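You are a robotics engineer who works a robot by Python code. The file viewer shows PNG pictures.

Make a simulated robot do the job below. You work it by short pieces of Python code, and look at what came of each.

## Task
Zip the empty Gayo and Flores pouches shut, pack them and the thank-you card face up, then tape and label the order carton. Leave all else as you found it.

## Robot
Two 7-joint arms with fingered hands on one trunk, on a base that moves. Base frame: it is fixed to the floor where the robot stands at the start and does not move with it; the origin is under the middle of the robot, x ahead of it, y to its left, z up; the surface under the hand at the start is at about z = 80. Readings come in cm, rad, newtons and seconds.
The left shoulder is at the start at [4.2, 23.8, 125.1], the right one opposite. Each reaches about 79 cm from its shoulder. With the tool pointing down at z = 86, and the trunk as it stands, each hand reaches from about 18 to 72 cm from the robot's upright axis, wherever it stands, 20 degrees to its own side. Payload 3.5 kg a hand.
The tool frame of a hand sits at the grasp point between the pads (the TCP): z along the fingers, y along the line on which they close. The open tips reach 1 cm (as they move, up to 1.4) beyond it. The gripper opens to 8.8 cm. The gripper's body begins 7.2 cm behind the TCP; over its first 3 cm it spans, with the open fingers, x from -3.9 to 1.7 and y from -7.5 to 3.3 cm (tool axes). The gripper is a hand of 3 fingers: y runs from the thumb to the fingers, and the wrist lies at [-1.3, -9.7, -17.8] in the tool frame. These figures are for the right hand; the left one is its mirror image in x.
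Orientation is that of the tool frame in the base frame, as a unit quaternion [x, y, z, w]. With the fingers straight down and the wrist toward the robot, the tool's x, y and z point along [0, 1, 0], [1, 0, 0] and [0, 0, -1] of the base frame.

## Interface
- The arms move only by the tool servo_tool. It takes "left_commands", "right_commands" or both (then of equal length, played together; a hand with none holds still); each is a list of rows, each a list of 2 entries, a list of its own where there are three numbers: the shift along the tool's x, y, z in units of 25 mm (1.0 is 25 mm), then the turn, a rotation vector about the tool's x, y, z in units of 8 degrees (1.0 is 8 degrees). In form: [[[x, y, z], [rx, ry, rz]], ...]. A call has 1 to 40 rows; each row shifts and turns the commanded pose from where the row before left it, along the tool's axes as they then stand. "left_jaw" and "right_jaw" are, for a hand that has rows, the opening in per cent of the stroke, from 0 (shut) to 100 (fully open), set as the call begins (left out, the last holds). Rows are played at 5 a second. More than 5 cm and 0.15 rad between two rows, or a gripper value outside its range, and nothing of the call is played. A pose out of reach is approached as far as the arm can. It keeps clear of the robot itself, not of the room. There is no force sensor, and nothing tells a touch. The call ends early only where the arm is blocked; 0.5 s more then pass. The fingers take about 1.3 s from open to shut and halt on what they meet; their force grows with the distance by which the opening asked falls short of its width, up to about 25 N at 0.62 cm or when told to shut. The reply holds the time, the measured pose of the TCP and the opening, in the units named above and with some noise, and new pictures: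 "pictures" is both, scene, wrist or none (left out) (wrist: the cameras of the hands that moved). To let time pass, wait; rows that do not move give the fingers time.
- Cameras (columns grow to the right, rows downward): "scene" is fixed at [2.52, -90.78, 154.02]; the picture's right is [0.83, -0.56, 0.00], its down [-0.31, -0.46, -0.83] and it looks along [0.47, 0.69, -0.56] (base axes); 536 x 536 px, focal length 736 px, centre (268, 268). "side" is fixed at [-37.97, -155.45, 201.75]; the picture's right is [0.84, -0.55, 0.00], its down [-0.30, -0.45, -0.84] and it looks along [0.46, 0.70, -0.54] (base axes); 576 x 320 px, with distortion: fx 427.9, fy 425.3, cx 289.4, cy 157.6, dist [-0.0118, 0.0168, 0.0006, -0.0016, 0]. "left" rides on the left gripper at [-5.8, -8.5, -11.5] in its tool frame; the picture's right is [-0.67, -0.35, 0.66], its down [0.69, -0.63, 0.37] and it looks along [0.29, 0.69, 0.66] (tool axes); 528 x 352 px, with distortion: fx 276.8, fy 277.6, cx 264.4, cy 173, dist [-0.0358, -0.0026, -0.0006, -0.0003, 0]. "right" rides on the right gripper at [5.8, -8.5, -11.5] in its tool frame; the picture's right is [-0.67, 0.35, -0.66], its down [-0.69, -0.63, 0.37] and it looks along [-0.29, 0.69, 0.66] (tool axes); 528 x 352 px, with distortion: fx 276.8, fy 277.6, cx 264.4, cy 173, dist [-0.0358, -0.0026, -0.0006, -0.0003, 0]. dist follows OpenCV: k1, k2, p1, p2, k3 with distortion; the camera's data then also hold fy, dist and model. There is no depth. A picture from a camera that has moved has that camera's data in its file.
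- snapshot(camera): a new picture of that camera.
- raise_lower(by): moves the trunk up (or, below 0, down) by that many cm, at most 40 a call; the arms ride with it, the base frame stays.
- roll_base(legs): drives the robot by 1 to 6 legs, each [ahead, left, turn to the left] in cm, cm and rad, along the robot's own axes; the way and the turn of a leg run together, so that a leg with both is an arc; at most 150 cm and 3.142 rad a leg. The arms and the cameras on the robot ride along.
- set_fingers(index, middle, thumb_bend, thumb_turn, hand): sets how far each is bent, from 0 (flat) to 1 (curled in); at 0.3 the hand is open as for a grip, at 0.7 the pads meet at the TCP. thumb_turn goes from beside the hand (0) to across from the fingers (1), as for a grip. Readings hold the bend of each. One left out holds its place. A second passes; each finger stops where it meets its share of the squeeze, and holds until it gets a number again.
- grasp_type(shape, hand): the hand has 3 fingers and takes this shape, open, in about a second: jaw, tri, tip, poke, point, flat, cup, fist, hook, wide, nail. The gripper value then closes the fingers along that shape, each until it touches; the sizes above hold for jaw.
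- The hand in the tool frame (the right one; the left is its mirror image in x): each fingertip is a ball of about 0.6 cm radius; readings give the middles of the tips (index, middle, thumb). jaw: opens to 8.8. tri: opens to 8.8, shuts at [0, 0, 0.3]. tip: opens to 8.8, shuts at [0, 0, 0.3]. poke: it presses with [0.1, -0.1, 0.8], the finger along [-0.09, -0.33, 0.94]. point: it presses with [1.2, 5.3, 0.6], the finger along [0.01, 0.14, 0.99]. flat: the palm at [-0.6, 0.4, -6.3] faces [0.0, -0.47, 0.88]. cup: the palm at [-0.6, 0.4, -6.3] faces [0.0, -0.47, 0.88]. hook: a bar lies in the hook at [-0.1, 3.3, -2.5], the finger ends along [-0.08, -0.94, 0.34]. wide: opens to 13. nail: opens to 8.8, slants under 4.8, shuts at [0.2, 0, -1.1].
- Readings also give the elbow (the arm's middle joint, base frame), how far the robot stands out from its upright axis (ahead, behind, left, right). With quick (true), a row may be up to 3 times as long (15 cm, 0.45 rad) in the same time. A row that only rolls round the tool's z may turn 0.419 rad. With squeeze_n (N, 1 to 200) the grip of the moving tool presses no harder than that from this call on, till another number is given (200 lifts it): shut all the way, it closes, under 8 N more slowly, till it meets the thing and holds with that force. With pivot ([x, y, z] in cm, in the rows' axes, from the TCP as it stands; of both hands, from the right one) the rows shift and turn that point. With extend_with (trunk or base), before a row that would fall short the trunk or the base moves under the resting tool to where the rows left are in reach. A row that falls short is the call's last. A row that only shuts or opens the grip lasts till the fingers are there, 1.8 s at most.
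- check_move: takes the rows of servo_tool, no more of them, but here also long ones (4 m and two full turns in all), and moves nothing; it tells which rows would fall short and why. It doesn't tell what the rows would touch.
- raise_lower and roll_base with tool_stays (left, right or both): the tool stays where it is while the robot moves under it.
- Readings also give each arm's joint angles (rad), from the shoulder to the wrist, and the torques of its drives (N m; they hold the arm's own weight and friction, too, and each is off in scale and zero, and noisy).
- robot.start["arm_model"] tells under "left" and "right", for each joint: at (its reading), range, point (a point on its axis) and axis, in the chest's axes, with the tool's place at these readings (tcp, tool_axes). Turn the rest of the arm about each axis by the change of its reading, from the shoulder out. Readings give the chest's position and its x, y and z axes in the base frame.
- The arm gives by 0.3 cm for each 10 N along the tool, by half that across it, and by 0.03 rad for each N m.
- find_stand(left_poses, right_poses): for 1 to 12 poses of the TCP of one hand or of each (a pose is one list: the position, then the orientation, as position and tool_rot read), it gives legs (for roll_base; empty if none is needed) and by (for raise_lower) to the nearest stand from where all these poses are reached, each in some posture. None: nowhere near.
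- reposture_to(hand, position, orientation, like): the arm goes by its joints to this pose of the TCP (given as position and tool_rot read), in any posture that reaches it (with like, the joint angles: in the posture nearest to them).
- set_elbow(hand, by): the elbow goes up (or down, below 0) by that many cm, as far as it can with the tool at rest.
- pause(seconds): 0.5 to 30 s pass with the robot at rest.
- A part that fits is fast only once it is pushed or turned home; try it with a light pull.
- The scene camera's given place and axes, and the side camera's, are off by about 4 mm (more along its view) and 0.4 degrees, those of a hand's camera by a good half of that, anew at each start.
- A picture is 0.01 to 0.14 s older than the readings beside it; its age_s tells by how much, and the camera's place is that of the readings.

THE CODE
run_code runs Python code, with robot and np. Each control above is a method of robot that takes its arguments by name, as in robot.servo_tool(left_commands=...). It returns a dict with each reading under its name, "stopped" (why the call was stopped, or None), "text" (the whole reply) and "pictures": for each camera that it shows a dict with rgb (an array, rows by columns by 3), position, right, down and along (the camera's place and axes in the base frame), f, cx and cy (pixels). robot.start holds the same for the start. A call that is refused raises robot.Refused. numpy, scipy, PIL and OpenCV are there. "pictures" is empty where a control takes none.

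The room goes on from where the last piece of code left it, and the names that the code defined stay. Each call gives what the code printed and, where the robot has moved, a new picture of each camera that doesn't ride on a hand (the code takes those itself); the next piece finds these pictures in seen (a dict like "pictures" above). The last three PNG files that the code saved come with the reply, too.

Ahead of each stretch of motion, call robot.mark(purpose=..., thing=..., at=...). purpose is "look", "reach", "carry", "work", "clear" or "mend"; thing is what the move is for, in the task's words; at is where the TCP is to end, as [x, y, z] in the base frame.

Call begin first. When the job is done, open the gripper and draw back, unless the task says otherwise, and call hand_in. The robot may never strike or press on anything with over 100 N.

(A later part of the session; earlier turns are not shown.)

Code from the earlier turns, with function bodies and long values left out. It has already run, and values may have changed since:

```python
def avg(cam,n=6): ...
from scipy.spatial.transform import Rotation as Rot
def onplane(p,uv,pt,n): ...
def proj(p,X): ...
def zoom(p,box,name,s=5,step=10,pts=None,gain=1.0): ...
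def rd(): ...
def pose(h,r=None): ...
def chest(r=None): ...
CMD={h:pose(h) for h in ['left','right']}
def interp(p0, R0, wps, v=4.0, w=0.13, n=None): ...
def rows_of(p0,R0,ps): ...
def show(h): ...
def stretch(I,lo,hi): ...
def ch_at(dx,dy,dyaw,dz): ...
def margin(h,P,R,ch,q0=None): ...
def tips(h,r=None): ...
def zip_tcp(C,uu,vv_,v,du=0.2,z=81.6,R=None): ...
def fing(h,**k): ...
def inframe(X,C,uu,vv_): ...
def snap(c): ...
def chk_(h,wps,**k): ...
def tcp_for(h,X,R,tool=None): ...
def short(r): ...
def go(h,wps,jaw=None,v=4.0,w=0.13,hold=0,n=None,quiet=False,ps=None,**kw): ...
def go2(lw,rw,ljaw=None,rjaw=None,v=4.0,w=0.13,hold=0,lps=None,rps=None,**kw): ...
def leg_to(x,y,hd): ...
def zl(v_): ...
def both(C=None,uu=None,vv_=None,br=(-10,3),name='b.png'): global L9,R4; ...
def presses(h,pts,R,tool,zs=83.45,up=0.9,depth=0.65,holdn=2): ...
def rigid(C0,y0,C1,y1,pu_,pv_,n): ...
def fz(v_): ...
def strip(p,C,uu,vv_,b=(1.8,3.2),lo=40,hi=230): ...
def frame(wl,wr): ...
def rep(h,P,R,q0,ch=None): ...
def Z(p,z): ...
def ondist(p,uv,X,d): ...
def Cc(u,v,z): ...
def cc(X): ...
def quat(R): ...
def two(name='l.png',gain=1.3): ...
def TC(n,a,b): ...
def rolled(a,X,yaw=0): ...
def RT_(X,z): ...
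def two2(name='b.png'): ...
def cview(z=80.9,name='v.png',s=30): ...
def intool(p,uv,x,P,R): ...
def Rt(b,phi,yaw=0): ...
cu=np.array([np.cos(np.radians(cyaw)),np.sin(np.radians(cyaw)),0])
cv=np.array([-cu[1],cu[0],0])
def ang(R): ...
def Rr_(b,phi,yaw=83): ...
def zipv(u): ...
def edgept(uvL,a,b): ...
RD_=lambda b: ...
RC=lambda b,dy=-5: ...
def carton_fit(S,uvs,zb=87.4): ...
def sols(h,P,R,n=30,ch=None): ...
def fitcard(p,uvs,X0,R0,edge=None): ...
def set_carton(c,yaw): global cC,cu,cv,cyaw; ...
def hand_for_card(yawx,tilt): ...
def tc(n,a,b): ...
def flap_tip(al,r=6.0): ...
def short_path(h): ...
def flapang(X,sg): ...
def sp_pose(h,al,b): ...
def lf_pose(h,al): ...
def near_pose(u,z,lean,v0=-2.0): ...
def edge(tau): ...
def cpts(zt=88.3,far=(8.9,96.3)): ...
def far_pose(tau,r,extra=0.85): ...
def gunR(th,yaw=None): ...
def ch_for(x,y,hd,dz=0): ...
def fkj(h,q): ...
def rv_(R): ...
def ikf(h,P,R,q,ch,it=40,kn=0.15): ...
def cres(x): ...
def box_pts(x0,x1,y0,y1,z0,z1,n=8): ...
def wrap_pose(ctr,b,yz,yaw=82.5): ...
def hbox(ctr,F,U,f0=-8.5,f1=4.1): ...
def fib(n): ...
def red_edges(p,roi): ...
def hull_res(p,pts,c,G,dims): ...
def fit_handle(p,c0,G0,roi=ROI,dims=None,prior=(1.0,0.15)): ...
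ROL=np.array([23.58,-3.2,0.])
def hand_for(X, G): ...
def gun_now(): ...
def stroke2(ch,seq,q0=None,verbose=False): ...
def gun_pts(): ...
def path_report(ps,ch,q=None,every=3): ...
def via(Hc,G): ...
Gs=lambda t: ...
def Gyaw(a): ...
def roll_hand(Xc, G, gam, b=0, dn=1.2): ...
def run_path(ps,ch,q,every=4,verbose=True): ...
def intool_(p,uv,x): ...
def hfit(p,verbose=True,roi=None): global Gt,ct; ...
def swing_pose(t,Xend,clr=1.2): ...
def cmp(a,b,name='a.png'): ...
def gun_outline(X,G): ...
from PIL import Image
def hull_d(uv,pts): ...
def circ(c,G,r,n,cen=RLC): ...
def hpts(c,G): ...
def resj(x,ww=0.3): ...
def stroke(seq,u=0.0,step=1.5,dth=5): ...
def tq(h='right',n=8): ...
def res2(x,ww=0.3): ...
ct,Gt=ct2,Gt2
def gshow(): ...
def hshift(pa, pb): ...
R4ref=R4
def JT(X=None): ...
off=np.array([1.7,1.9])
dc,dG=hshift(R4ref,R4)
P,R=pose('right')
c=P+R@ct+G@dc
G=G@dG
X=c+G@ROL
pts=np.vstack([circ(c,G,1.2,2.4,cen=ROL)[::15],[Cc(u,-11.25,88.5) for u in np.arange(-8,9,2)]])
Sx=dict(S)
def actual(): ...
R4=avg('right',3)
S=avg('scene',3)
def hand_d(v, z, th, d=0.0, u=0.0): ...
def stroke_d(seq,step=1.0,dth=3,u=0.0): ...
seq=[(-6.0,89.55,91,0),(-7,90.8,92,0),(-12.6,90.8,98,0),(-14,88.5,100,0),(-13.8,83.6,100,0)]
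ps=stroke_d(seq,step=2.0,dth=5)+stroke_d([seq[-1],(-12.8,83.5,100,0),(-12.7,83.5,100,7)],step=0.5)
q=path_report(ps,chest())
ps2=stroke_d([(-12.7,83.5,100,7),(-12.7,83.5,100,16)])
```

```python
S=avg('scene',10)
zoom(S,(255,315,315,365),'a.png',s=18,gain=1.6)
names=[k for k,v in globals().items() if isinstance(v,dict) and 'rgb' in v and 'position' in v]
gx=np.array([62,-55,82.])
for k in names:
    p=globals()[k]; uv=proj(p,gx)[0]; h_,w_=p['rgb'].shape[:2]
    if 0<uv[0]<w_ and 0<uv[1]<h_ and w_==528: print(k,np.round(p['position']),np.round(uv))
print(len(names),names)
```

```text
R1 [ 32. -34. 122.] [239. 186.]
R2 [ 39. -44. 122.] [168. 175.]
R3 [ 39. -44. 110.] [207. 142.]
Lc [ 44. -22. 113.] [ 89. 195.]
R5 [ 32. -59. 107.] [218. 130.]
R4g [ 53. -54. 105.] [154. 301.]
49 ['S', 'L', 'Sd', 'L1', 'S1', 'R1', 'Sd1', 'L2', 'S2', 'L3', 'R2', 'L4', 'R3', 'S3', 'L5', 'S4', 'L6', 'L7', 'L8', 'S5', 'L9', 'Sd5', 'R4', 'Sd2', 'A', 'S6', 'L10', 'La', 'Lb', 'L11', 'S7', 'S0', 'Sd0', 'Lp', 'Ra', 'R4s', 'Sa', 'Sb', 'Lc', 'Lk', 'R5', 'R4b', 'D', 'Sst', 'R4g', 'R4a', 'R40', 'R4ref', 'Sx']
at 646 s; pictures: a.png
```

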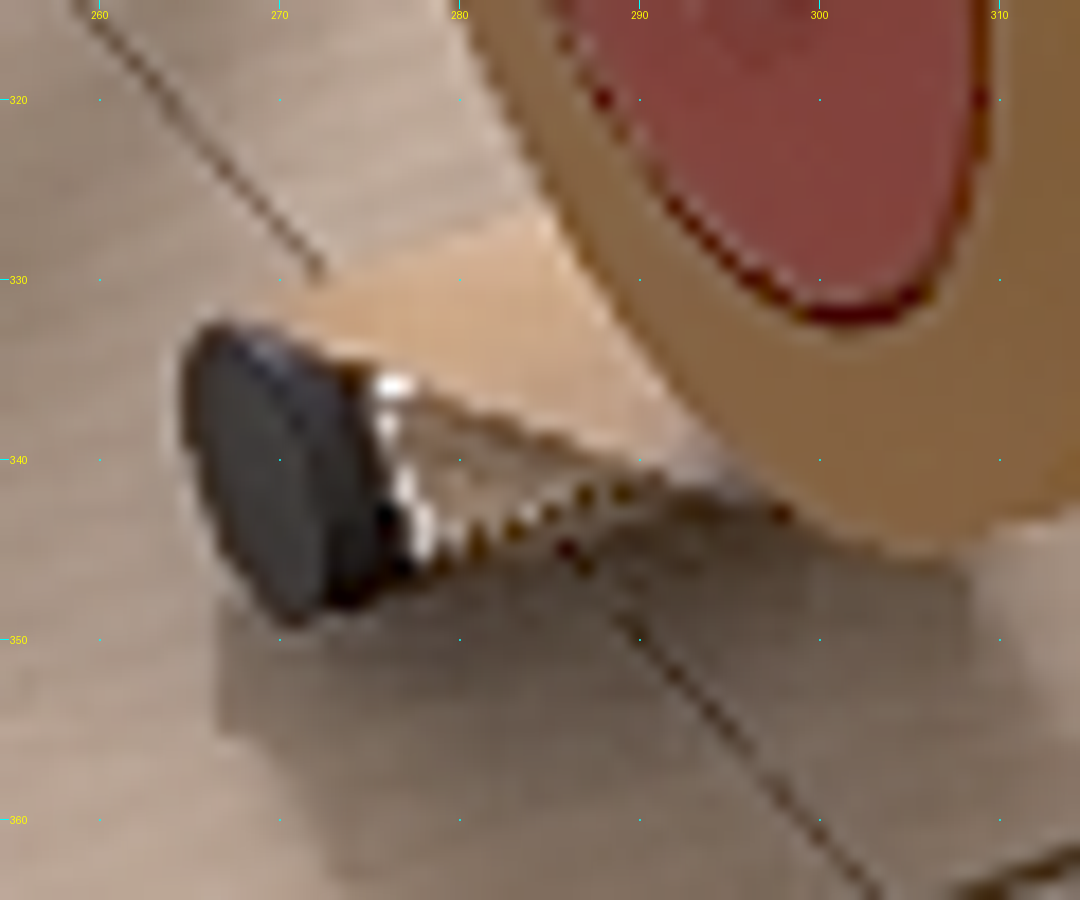

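```python
ims=[]
for k in ('R1','R2','R3','R5','Lc','R4g'):
    p=globals()[k]; uv=proj(p,[64,-57,83.])[0]; u0,v0=int(uv[0]),int(uv[1])
    box=(max(u0-55,0),max(v0-55,0),max(u0-55,0)+110,max(v0-55,0)+110)
    I=zoom(p,box,None,s=5,step=20,gain=1.5); C=Image.new('RGB',(550,550)); C.paste(I,(0,0)); ims.append(np.array(C))
Image.fromarray(np.vstack([np.hstack(ims[:3]),np.hstack(ims[3:])])).save('a.png')
ims=[]
for k in ('S0','S1','Sst','S7'):
    p=globals()[k]; ims.append(np.array(zoom(p,(426,400,536,510),None,s=6,step=20,gain=1.4)))
Image.fromarray(np.vstack([np.hstack(ims[:2]),np.hstack(ims[2:])])).save('b.png')
```

```text
at 646 s; pictures: a.png, b.png
```

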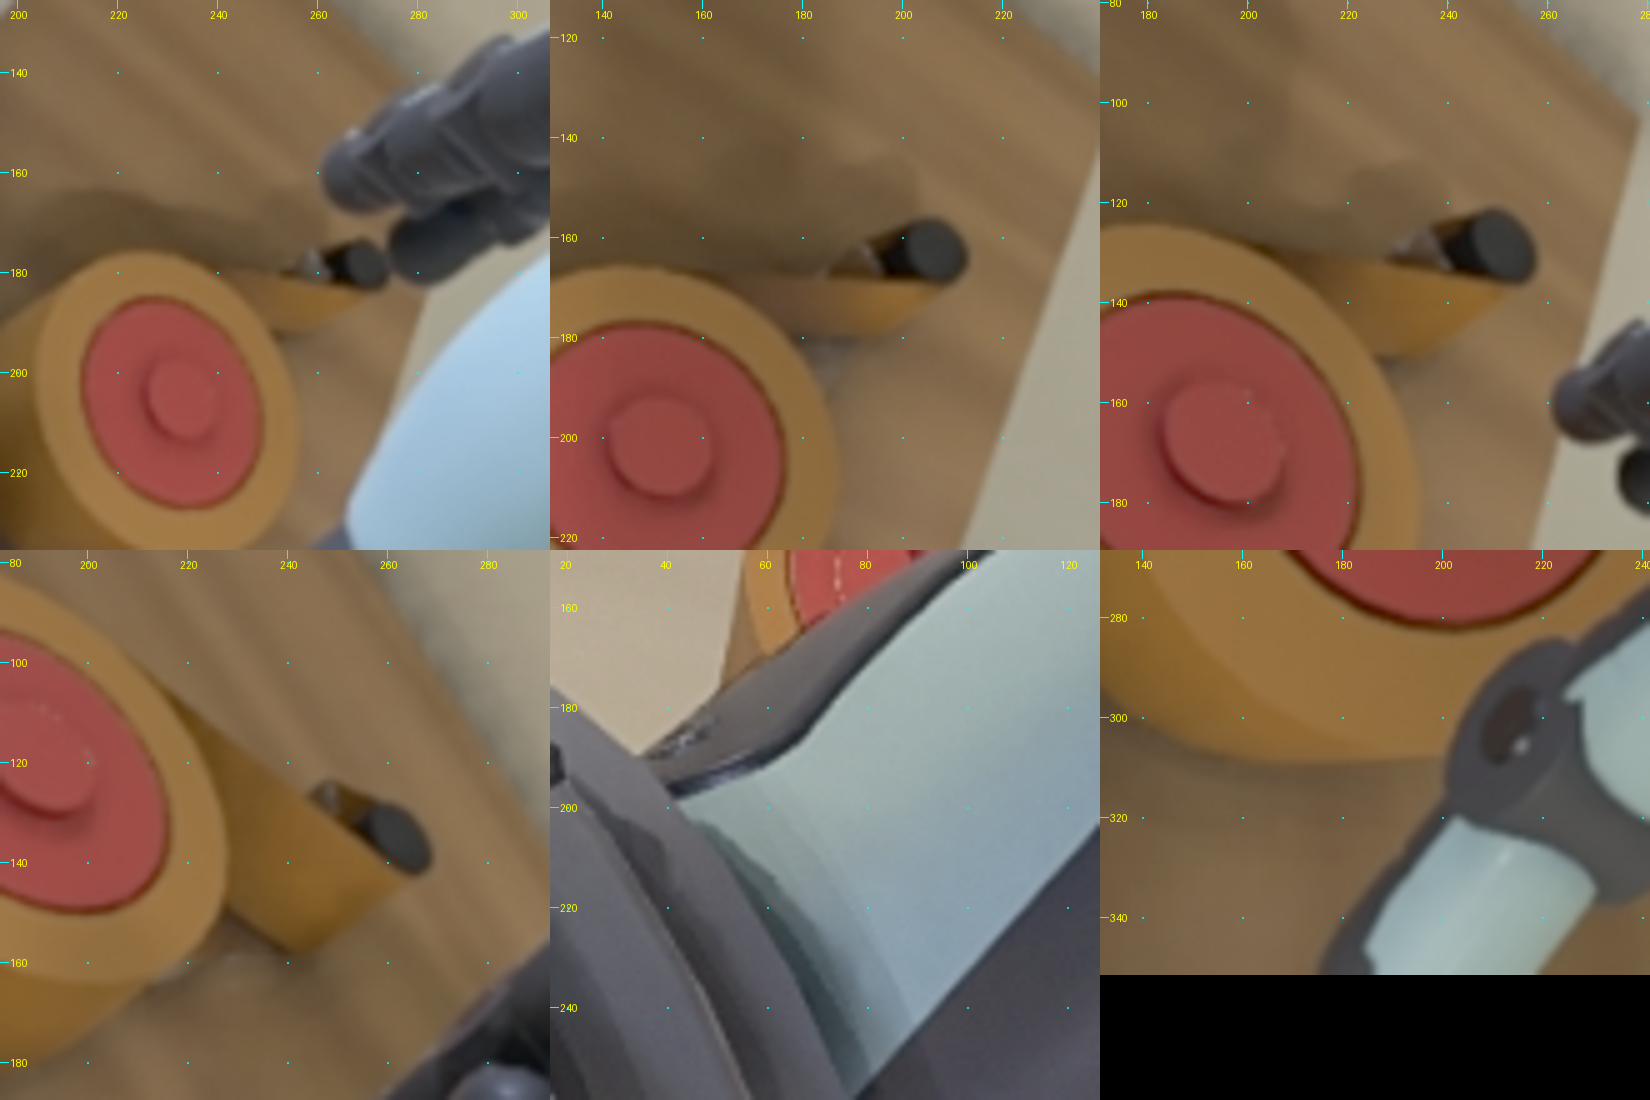

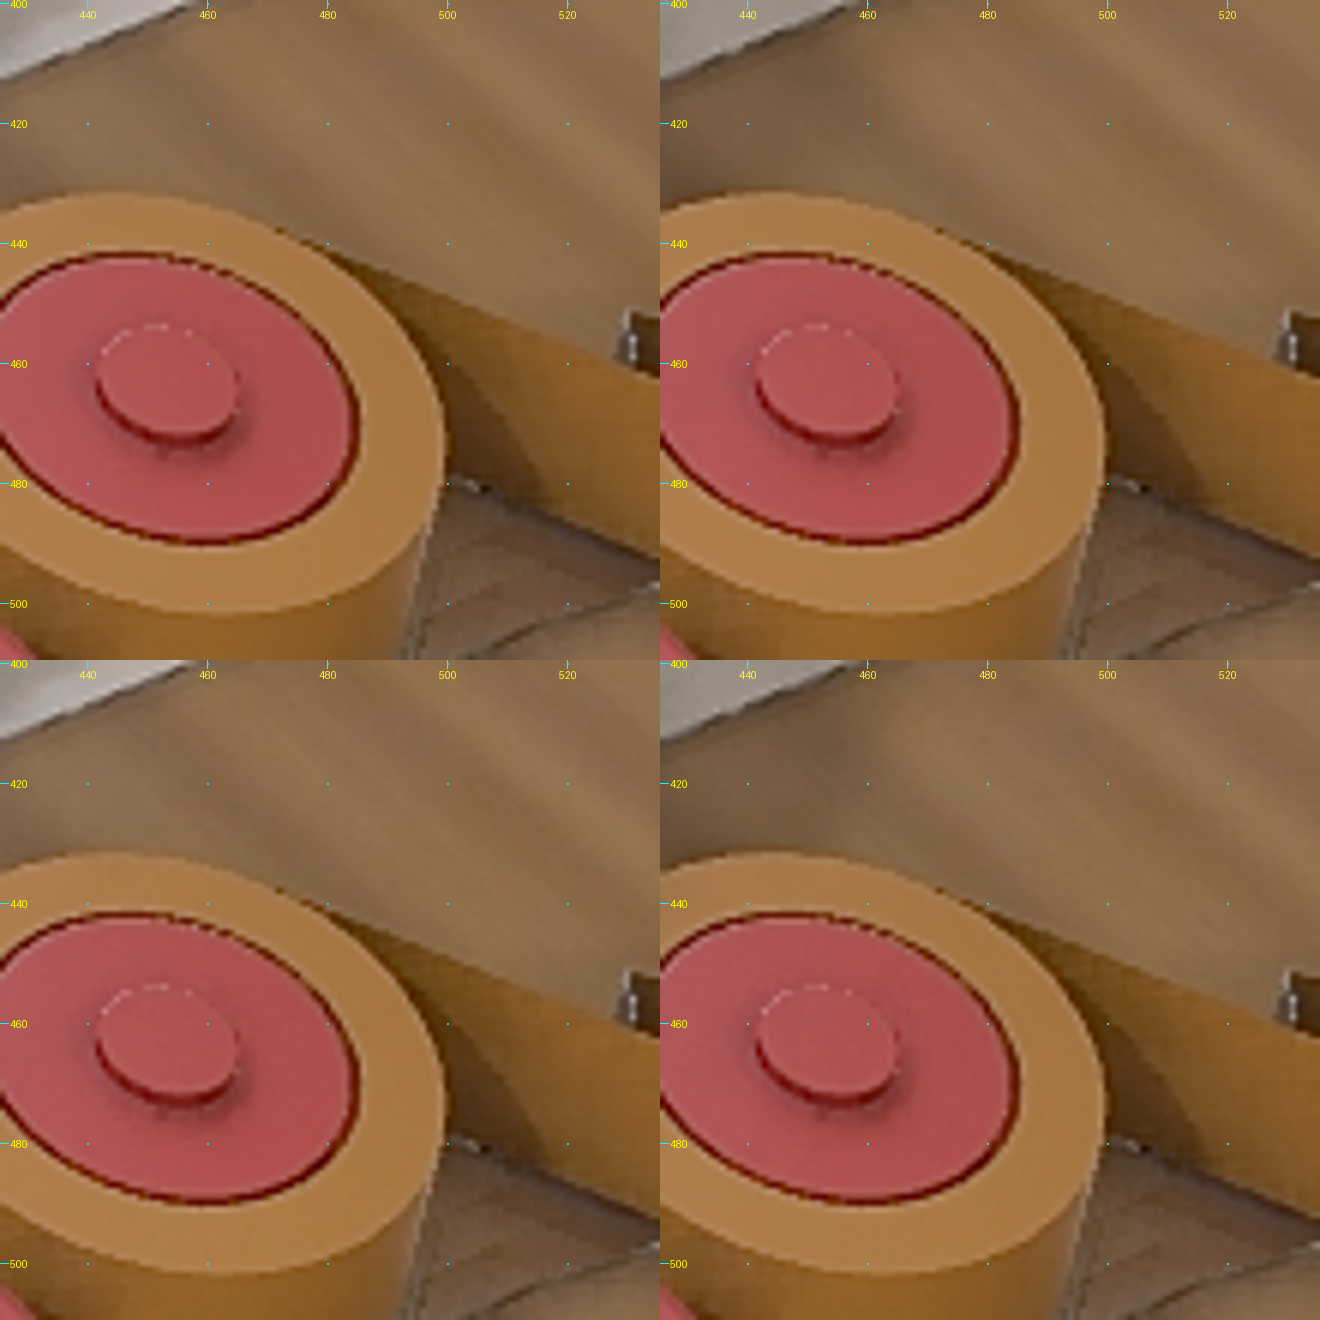

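```python
seq=[(-6.0,89.55,91,0),(-7,90.8,93,0),(-12.6,90.8,101,0),(-14,88.5,105,0),(-13.8,83.6,110,0)]
ps=stroke_d(seq,step=2.0,dth=5)+stroke_d([seq[-1],(-12.8,83.5,110,0),(-12.4,83.5,110,7)],step=0.5)
print(robot.check_move(right_commands=rows_of(*CMD['right'],ps))['text'].split('\n')[0])
robot.mark(purpose='mend',thing='tape on the order carton',at=list(map(float,ps[-1][0])))
r=go('right',None,ps=ps,hold=1); gshow(); show('left')
R4=avg('right',3); S=avg('scene',3); cmp(R4ref,R4,'a.png'); actual()
zoom(S,(170,250,450,470),'b.png',s=4,gain=1.4); print(np.round(JT(),3))
```

```text
every row is in reach
right t 649.7 pos [ 50.88 -40.7  106.72] err [ 0.05 -0.23 -0.11] rot err deg [-1.87 -0.22  0.15] w 5.03 bend [0.93, 0.95, 0.76, 0.13] tips [[0.31, -1.23, -3.72], [-0.98, -0.91, -4.18], [3.66, 4.27, -3.68]] 
  q [0.141, 0.763, 0.045, 1.747, -0.805, 0.367, -2.454] tq [7.88, 5.2, 6.06, 7.52, 1.48, 0.8, 0.8] elbow [4.68, -45.56, 96.44] stopped None
roller [  0.2  -10.85  84.58] cmd [ 0.   -9.92 85.01] theta 115.2 N(u,v,z) [-1.   -0.   -0.01]
left t 649.7 pos [ 49.9  -13.24  89.47] err [0.25 0.04 0.45] rot err deg [-0.16  0.01  0.14] w 6.33 bend [0.41, 0.41, 0.42, 0.99] tips [[-0.43, 3.76, 0.33], [0.86, 3.74, 0.25], [-0.02, -4.02, 0.16]] 
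  q [0.965, 0.068, -0.84, 1.532, 0.831, -2.086, 1.845] tq [7.77, 0.09, 1.7, 2.39, 0.29, 0.28, 0.04] elbow [32.64, 15.88, 99.6] stopped None
roller shift F,U,N [ 0.29  2.54 -0.09] rot deg [-0.5  0.4  6.2] rms 0.46
actual roller [  0.31 -13.03  83.24] theta 108.9 N [-1.   -0.01 -0.02]
[[ 0.35  0.14  0.45]
 [ 0.   -0.35  0.03]
 [ 0.21 -0.33  0.32]
 [-0.04  0.28  0.3 ]
 [-0.05  0.18  0.16]
 [-0.17  0.18  0.05]
 [-0.1   0.17  0.1 ]]
at 650 s; pictures: scene, side, a.png, b.png
```

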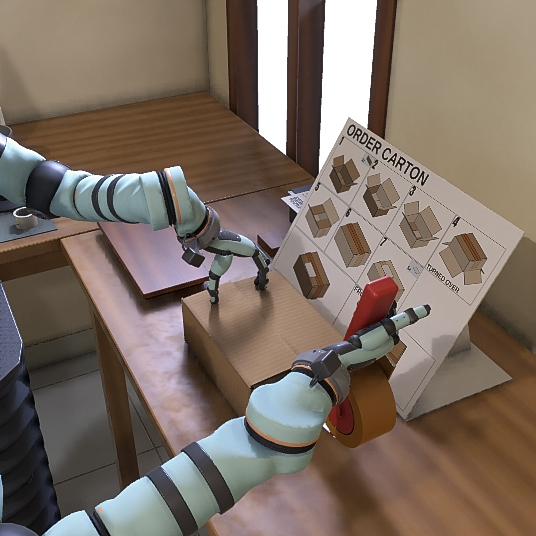

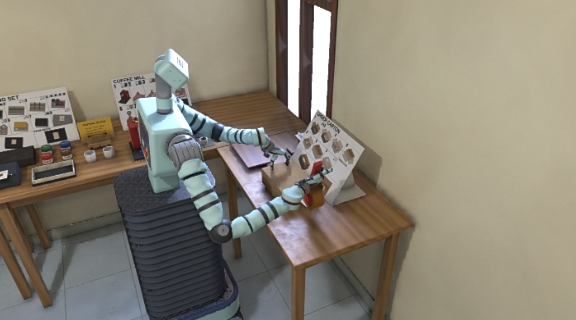

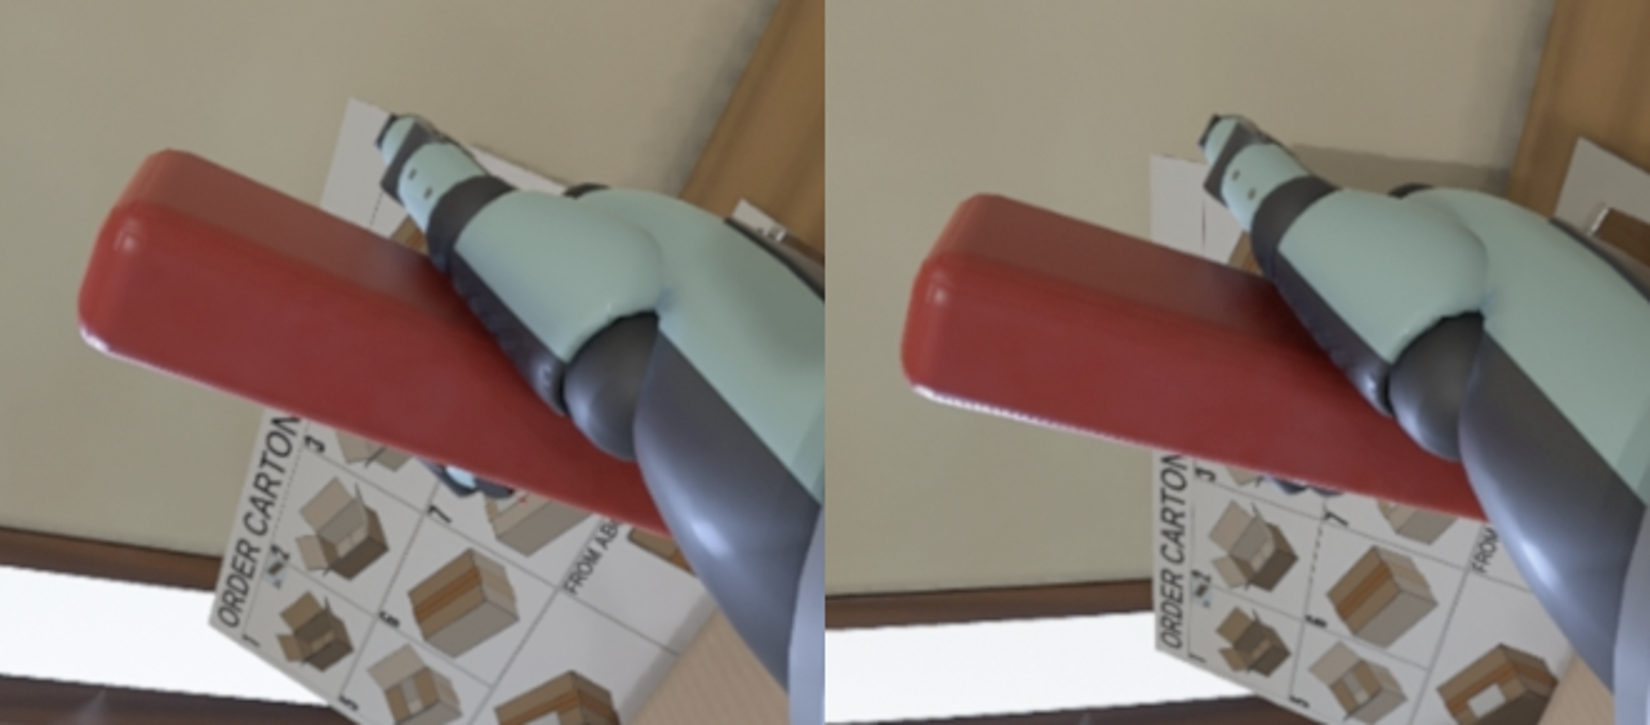

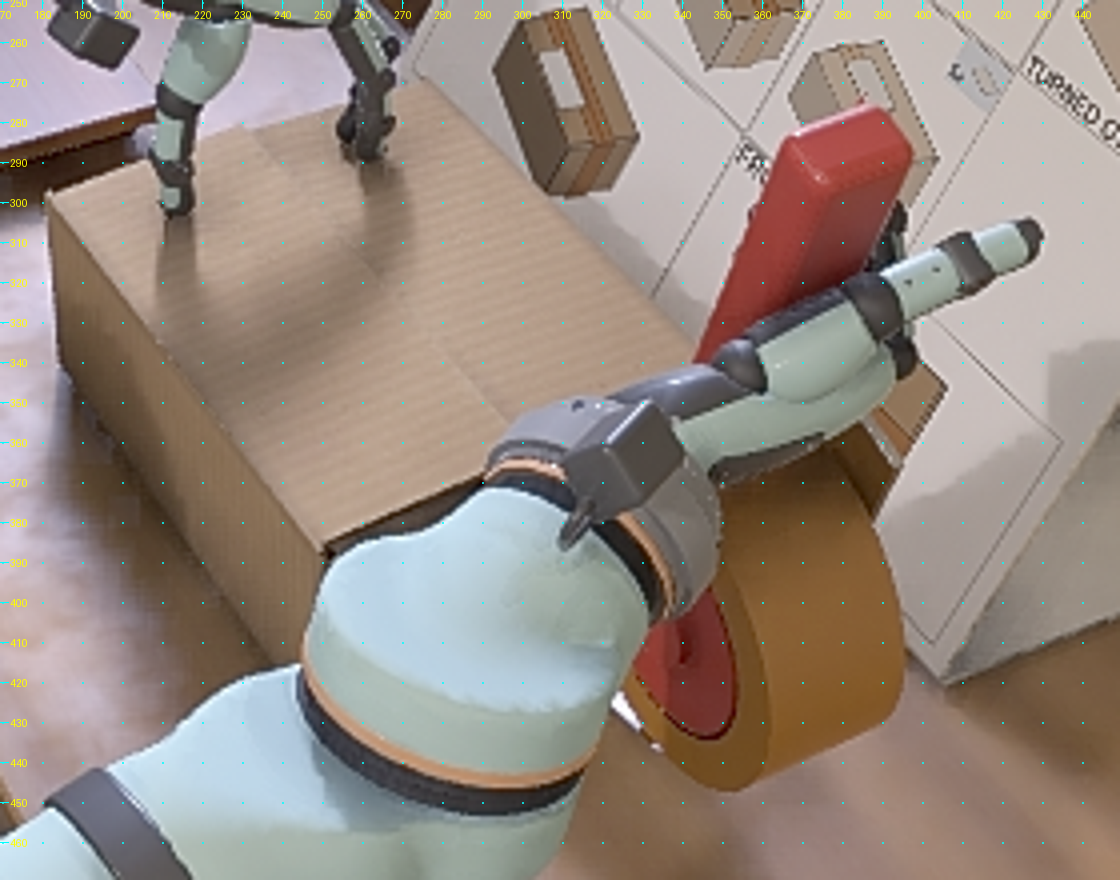

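```python
seq=[(-12.4,83.5,110,7),(-12.15,83.6,110,8.7)]
ps=stroke_d(seq,step=0.3); 
robot.mark(purpose='work',thing='tape on the order carton',at=list(map(float,hand_d(-12.15,88.3,108,8.7)[0])))
r=go('right',None,ps=ps); gshow()
ps=stroke_d([seq[-1],(-12.15,88.3,108,8.7)],step=0.6)
r=go('right',None,ps=ps); gshow(); show('left')
R4=avg('right',3); S=avg('scene',4); cmp(R4ref,R4,'a.png'); actual()
zoom(S,(230,310,390,450),'b.png',s=7,gain=1.5); print(np.round(JT(),3))
```

```text
right t 650.4 pos [ 51.   -40.53 106.92] err [ 0.16 -0.24 -0.12] rot err deg [-2.38  0.26  0.31] w 5.06 bend [0.92, 0.95, 0.76, 0.13] tips [[0.17, -1.17, -3.59], [-0.9, -0.84, -4.15], [3.66, 4.27, -3.68]] 
  q [0.145, 0.761, 0.042, 1.752, -0.798, 0.354, -2.438] tq [7.45, 4.95, 5.16, 8.06, 1.99, 0.99, 1.21] elbow [4.64, -45.62, 96.33] stopped None
roller [  0.11 -10.24  84.99] cmd [-0.   -9.09 85.52] theta 116.3 N(u,v,z) [-1.   -0.01  0.  ]
right t 652.3 pos [ 50.83 -39.72 112.11] err [-0.09 -0.25  0.13] rot err deg [-2.01  0.03  0.36] w 5.03 bend [0.92, 0.95, 0.76, 0.13] tips [[0.34, -1.2, -3.68], [-0.97, -0.82, -4.26], [3.66, 4.27, -3.68]] 
  q [0.169, 0.944, -0.01, 1.868, -0.754, 0.178, -2.246] tq [6.46, 4.31, 3.95, 5.56, 1.04, 0.7, 0.73] elbow [4.85, -48.86, 100.78] stopped None
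roller [ -0.06 -10.07  89.91] cmd [ 0.   -9.03 90.11] theta 114.7 N(u,v,z) [-1.   -0.01 -0.  ]
left t 652.3 pos [ 49.87 -13.19  89.47] err [0.22 0.09 0.45] rot err deg [0.08 0.08 0.3 ] w 6.33 bend [0.41, 0.4, 0.42, 0.99] tips [[-0.43, 3.76, 0.33], [0.99, 3.88, 0.29], [0.2, -3.94, 0.29]] 
  q [0.963, 0.068, -0.84, 1.531, 0.829, -2.084, 1.845] tq [8.82, -0.66, 2.09, 2.03, 0.49, 0.42, -0.04] elbow [32.66, 15.68, 99.68] stopped None
roller shift F,U,N [0.22 2.59 0.07] rot deg [-1.2 -0.1  6.4] rms 0.45
actual roller [ -0.12 -12.33  88.63] theta 108.3 N [-1.   -0.03 -0.01]
[[ 0.29  0.13  0.44]
 [ 0.   -0.31  0.03]
 [ 0.22 -0.26  0.37]
 [-0.12  0.34  0.24]
 [-0.08  0.18  0.13]
 [-0.2   0.17  0.01]
 [-0.1   0.17  0.1 ]]
at 652 s; pictures: scene, side, a.png, b.png
```

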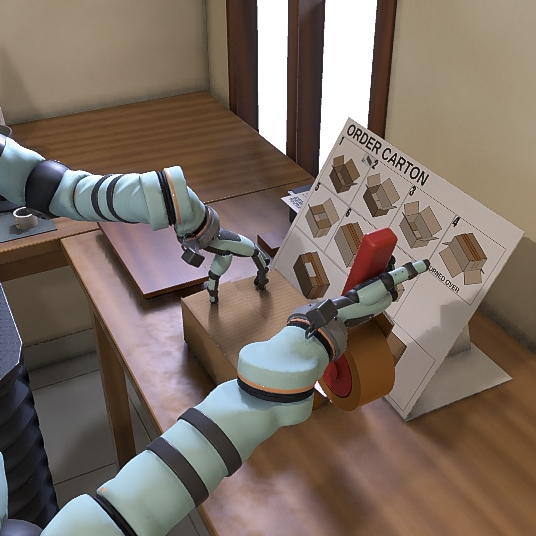

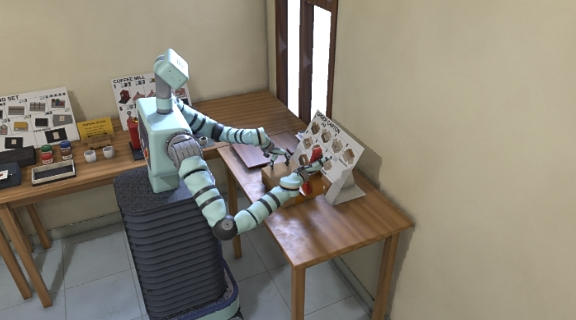

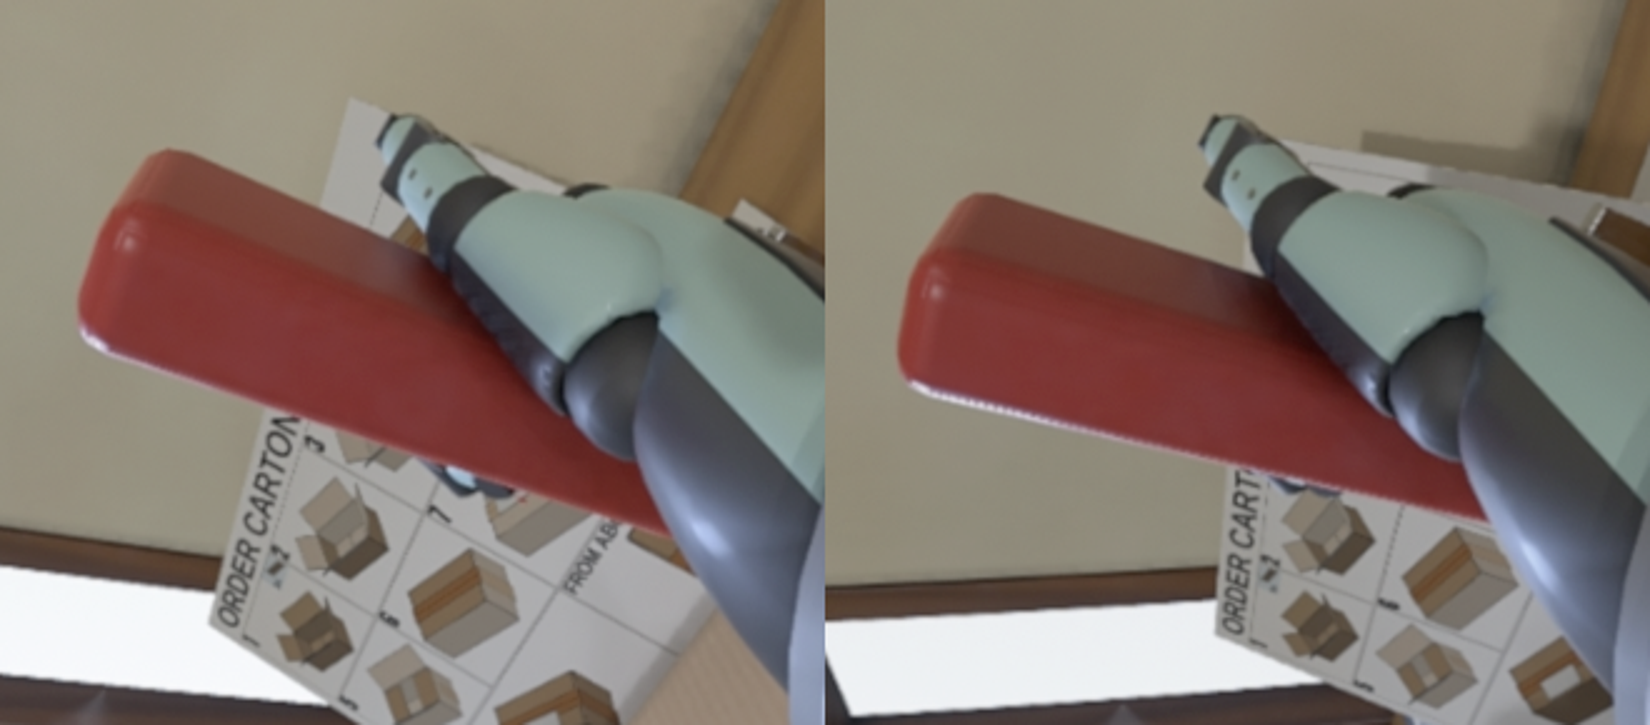

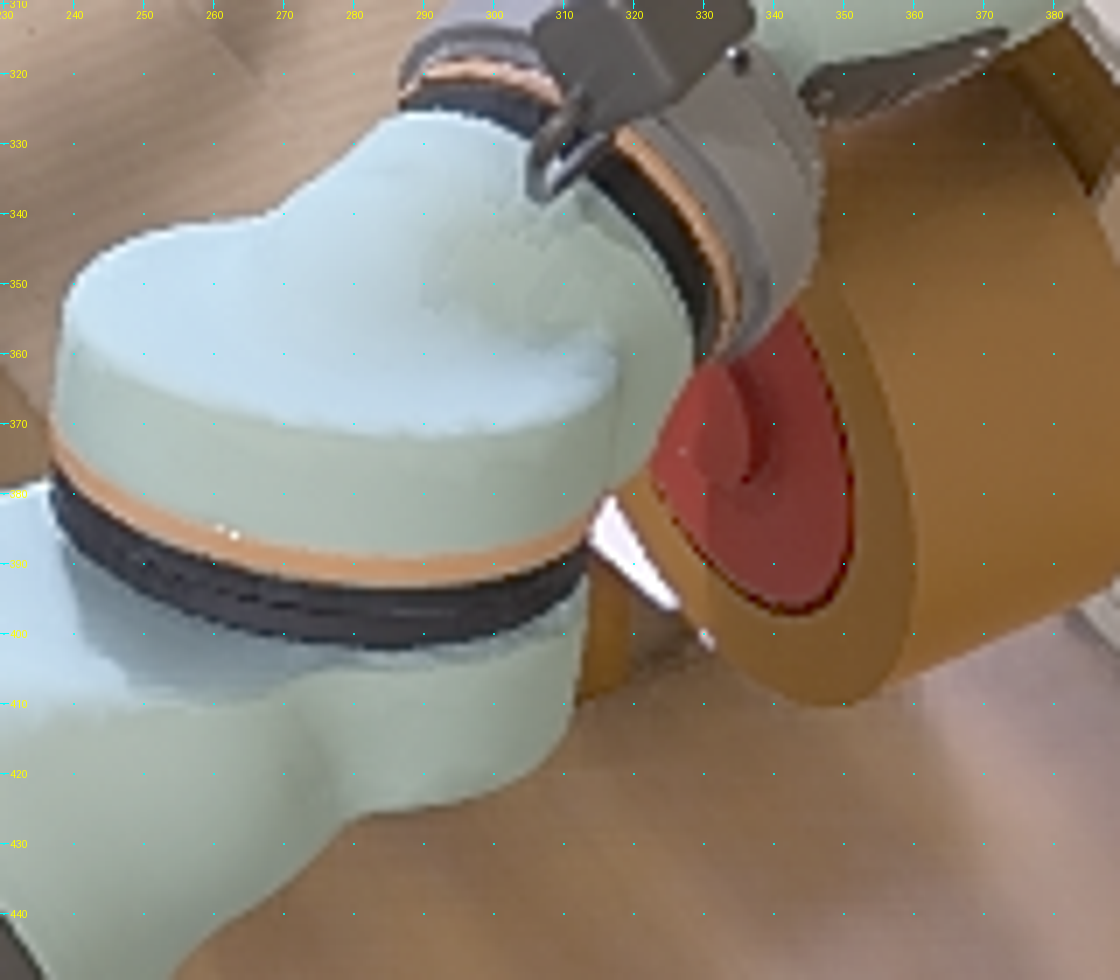

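```python
seq=[(-12.15,88.3,108,8.7),(-11.9,89.0,106,6.8),(-11.5,89.4,103,4.3),(-10.5,89.3,100,2.3),(-8.5,89.15,96,1),(-7,89.1,93,1)]
ps=stroke_d(seq,step=0.6,dth=2)
robot.mark(purpose='work',thing='tape on the order carton',at=list(map(float,ps[-1][0])))
r=go('right',None,ps=ps); gshow(); show('left')
R4=avg('right',3); S=avg('scene',4); cmp(R4ref,R4,'a.png'); actual()
zoom(S,(200,270,380,440),'b.png',s=6,gain=1.5); print(np.round(JT(),3))
```

```text
right t 655.6 pos [ 52.13 -28.08 113.12] err [ 0.12 -0.17  0.08] rot err deg [-2.62  0.03  0.04] w 5.07 bend [0.92, 0.95, 0.76, 0.13] tips [[0.32, -1.22, -3.61], [-1.01, -0.86, -4.2], [3.66, 4.27, -3.68]] 
  q [0.583, 1.354, -0.641, 2.121, -0.394, -0.407, -2.347] tq [7.3, 3.57, 8.05, 4.36, 0.58, 0.66, 1.1] elbow [10.69, -53.4, 113.0] stopped None
roller [ 0.22 -7.84 89.26] cmd [-0.   -6.59 89.18] theta 91.4 N(u,v,z) [-1. -0. -0.]
left t 655.6 pos [ 49.89 -13.15  89.44] err [0.24 0.13 0.42] rot err deg [-0.08 -0.08  0.3 ] w 6.36 bend [0.41, 0.4, 0.42, 0.99] tips [[-0.43, 3.76, 0.33], [0.99, 3.88, 0.29], [0.2, -3.94, 0.29]] 
  q [0.963, 0.07, -0.843, 1.532, 0.826, -2.084, 1.847] tq [9.1, -0.78, 2.02, 2.7, 0.2, 0.38, -0.02] elbow [32.61, 15.71, 99.5] stopped None
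roller shift F,U,N [0.26 3.75 0.37] rot deg [-2.4 -0.2  9. ] rms 0.46
actual roller [ -0.14 -11.58  88.9 ] theta 82.4 N [-1.   -0.04  0.  ]
[[ 0.29  0.14  0.45]
 [ 0.04 -0.46  0.05]
 [ 0.28 -0.01  0.44]
 [-0.25  0.4   0.1 ]
 [-0.14  0.14 -0.03]
 [-0.19  0.18 -0.04]
 [-0.1   0.19  0.03]]
at 656 s; pictures: scene, side, a.png, b.png
```

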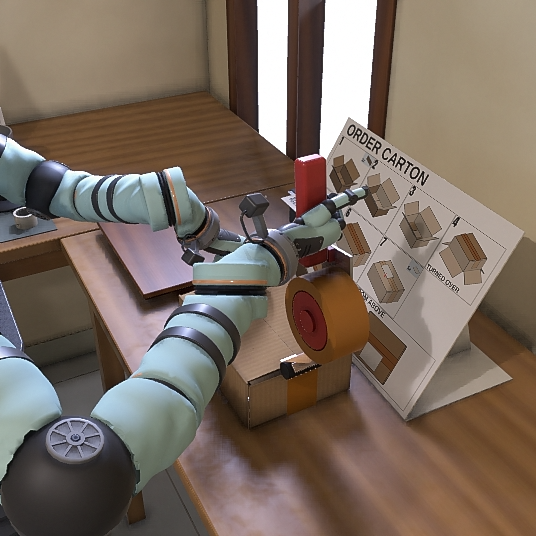

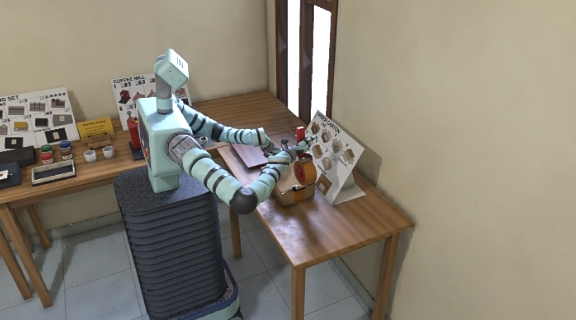

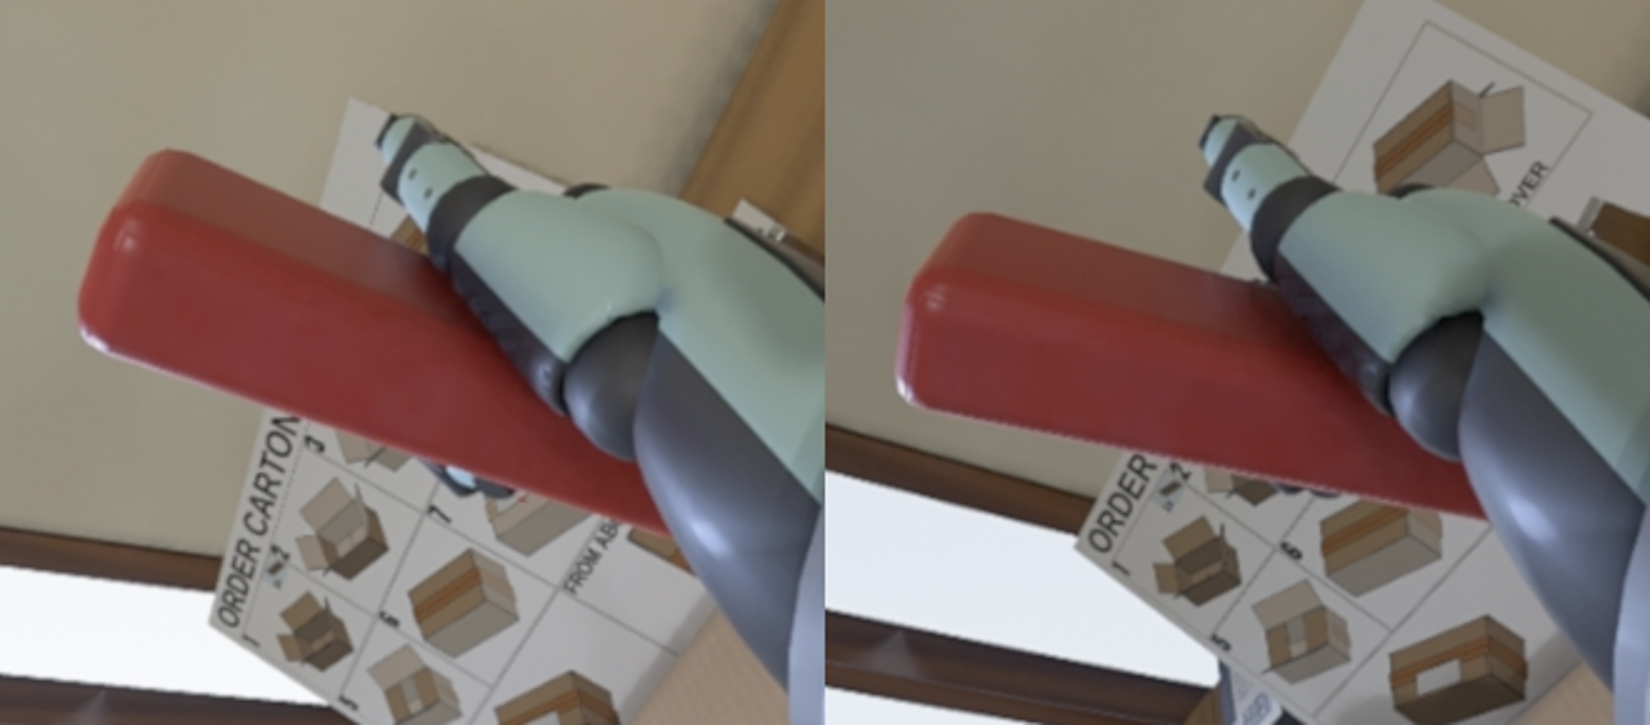

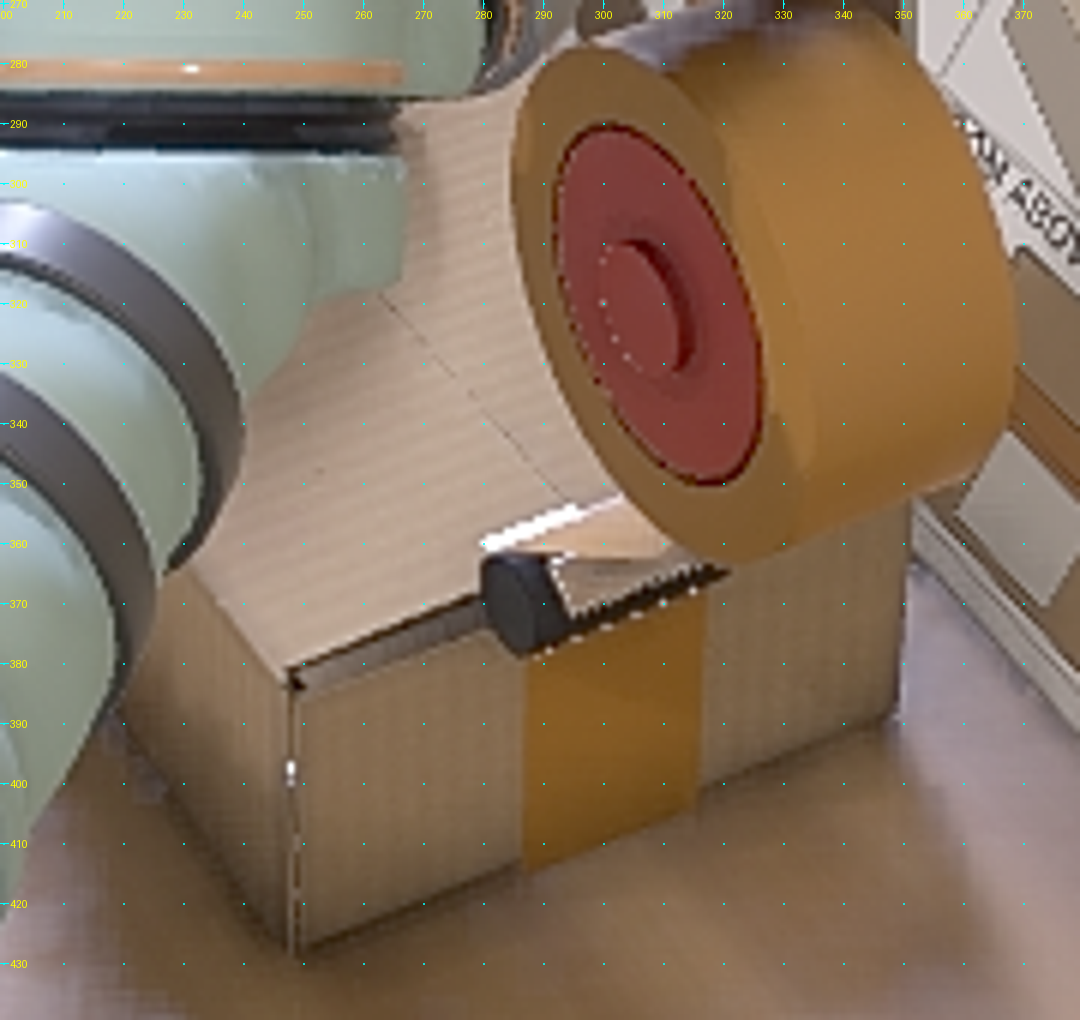

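```python
p1=hand_d(-10.7,89.45,85,6)
ps=interp(*CMD['right'],[p1],n=4)+stroke_d([(-10.7,89.45,85,6),(-8.7,89.3,85,4.5)],step=0.5)
robot.mark(purpose='work',thing='tape on the order carton',at=list(map(float,ps[-1][0])))
r=go('right',None,ps=ps); gshow(); show('left')
R4=avg('right',3); S=avg('scene',4); cmp(R4ref,R4,'a.png'); actual()
zoom(S,(200,270,380,440),'b.png',s=6,gain=1.5); print(np.round(JT(),3))
```

```text
right t 658.0 pos [ 52.29 -26.21 113.38] err [0.12 0.08 0.11] rot err deg [-0.34  0.17  0.1 ] w 4.99 bend [0.93, 0.95, 0.76, 0.12] tips [[0.26, -1.24, -3.75], [-0.9, -0.89, -3.99], [3.71, 4.41, -3.52]] 
  q [0.7, 1.367, -0.752, 2.152, -0.291, -0.487, -2.407] tq [7.75, 5.12, 8.33, 1.72, -0.64, -0.33, -0.22] elbow [12.09, -53.15, 114.25] stopped None
roller [ 0.06 -6.9  89.58] cmd [ 0.   -6.84 89.46] theta 89.1 N(u,v,z) [-1. -0.  0.]
left t 658.0 pos [ 49.97 -13.19  89.46] err [0.32 0.09 0.44] rot err deg [-0.1 -0.4  0.3] w 6.32 bend [0.41, 0.41, 0.42, 0.99] tips [[-0.43, 3.76, 0.33], [0.9, 3.82, 0.32], [-0.04, -3.88, 0.17]] 
  q [0.963, 0.07, -0.846, 1.532, 0.822, -2.082, 1.848] tq [9.64, -0.43, 2.54, 2.85, 0.01, 0.08, 0.03] elbow [32.61, 15.71, 99.5] stopped None
roller shift F,U,N [ 0.   -0.5   1.11] rot deg [ 0.5 -2.8 -1.2] rms 0.82
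actual roller [-1.05 -6.4  89.58] theta 90.3 N [-1.    0.01  0.05]
[[ 0.29  0.14  0.44]
 [ 0.05 -0.48  0.06]
 [ 0.28  0.02  0.44]
 [-0.27  0.39  0.09]
 [-0.16  0.13 -0.05]
 [-0.18  0.18 -0.04]
 [-0.1   0.19  0.02]]
at 658 s; pictures: scene, side, a.png, b.png
```

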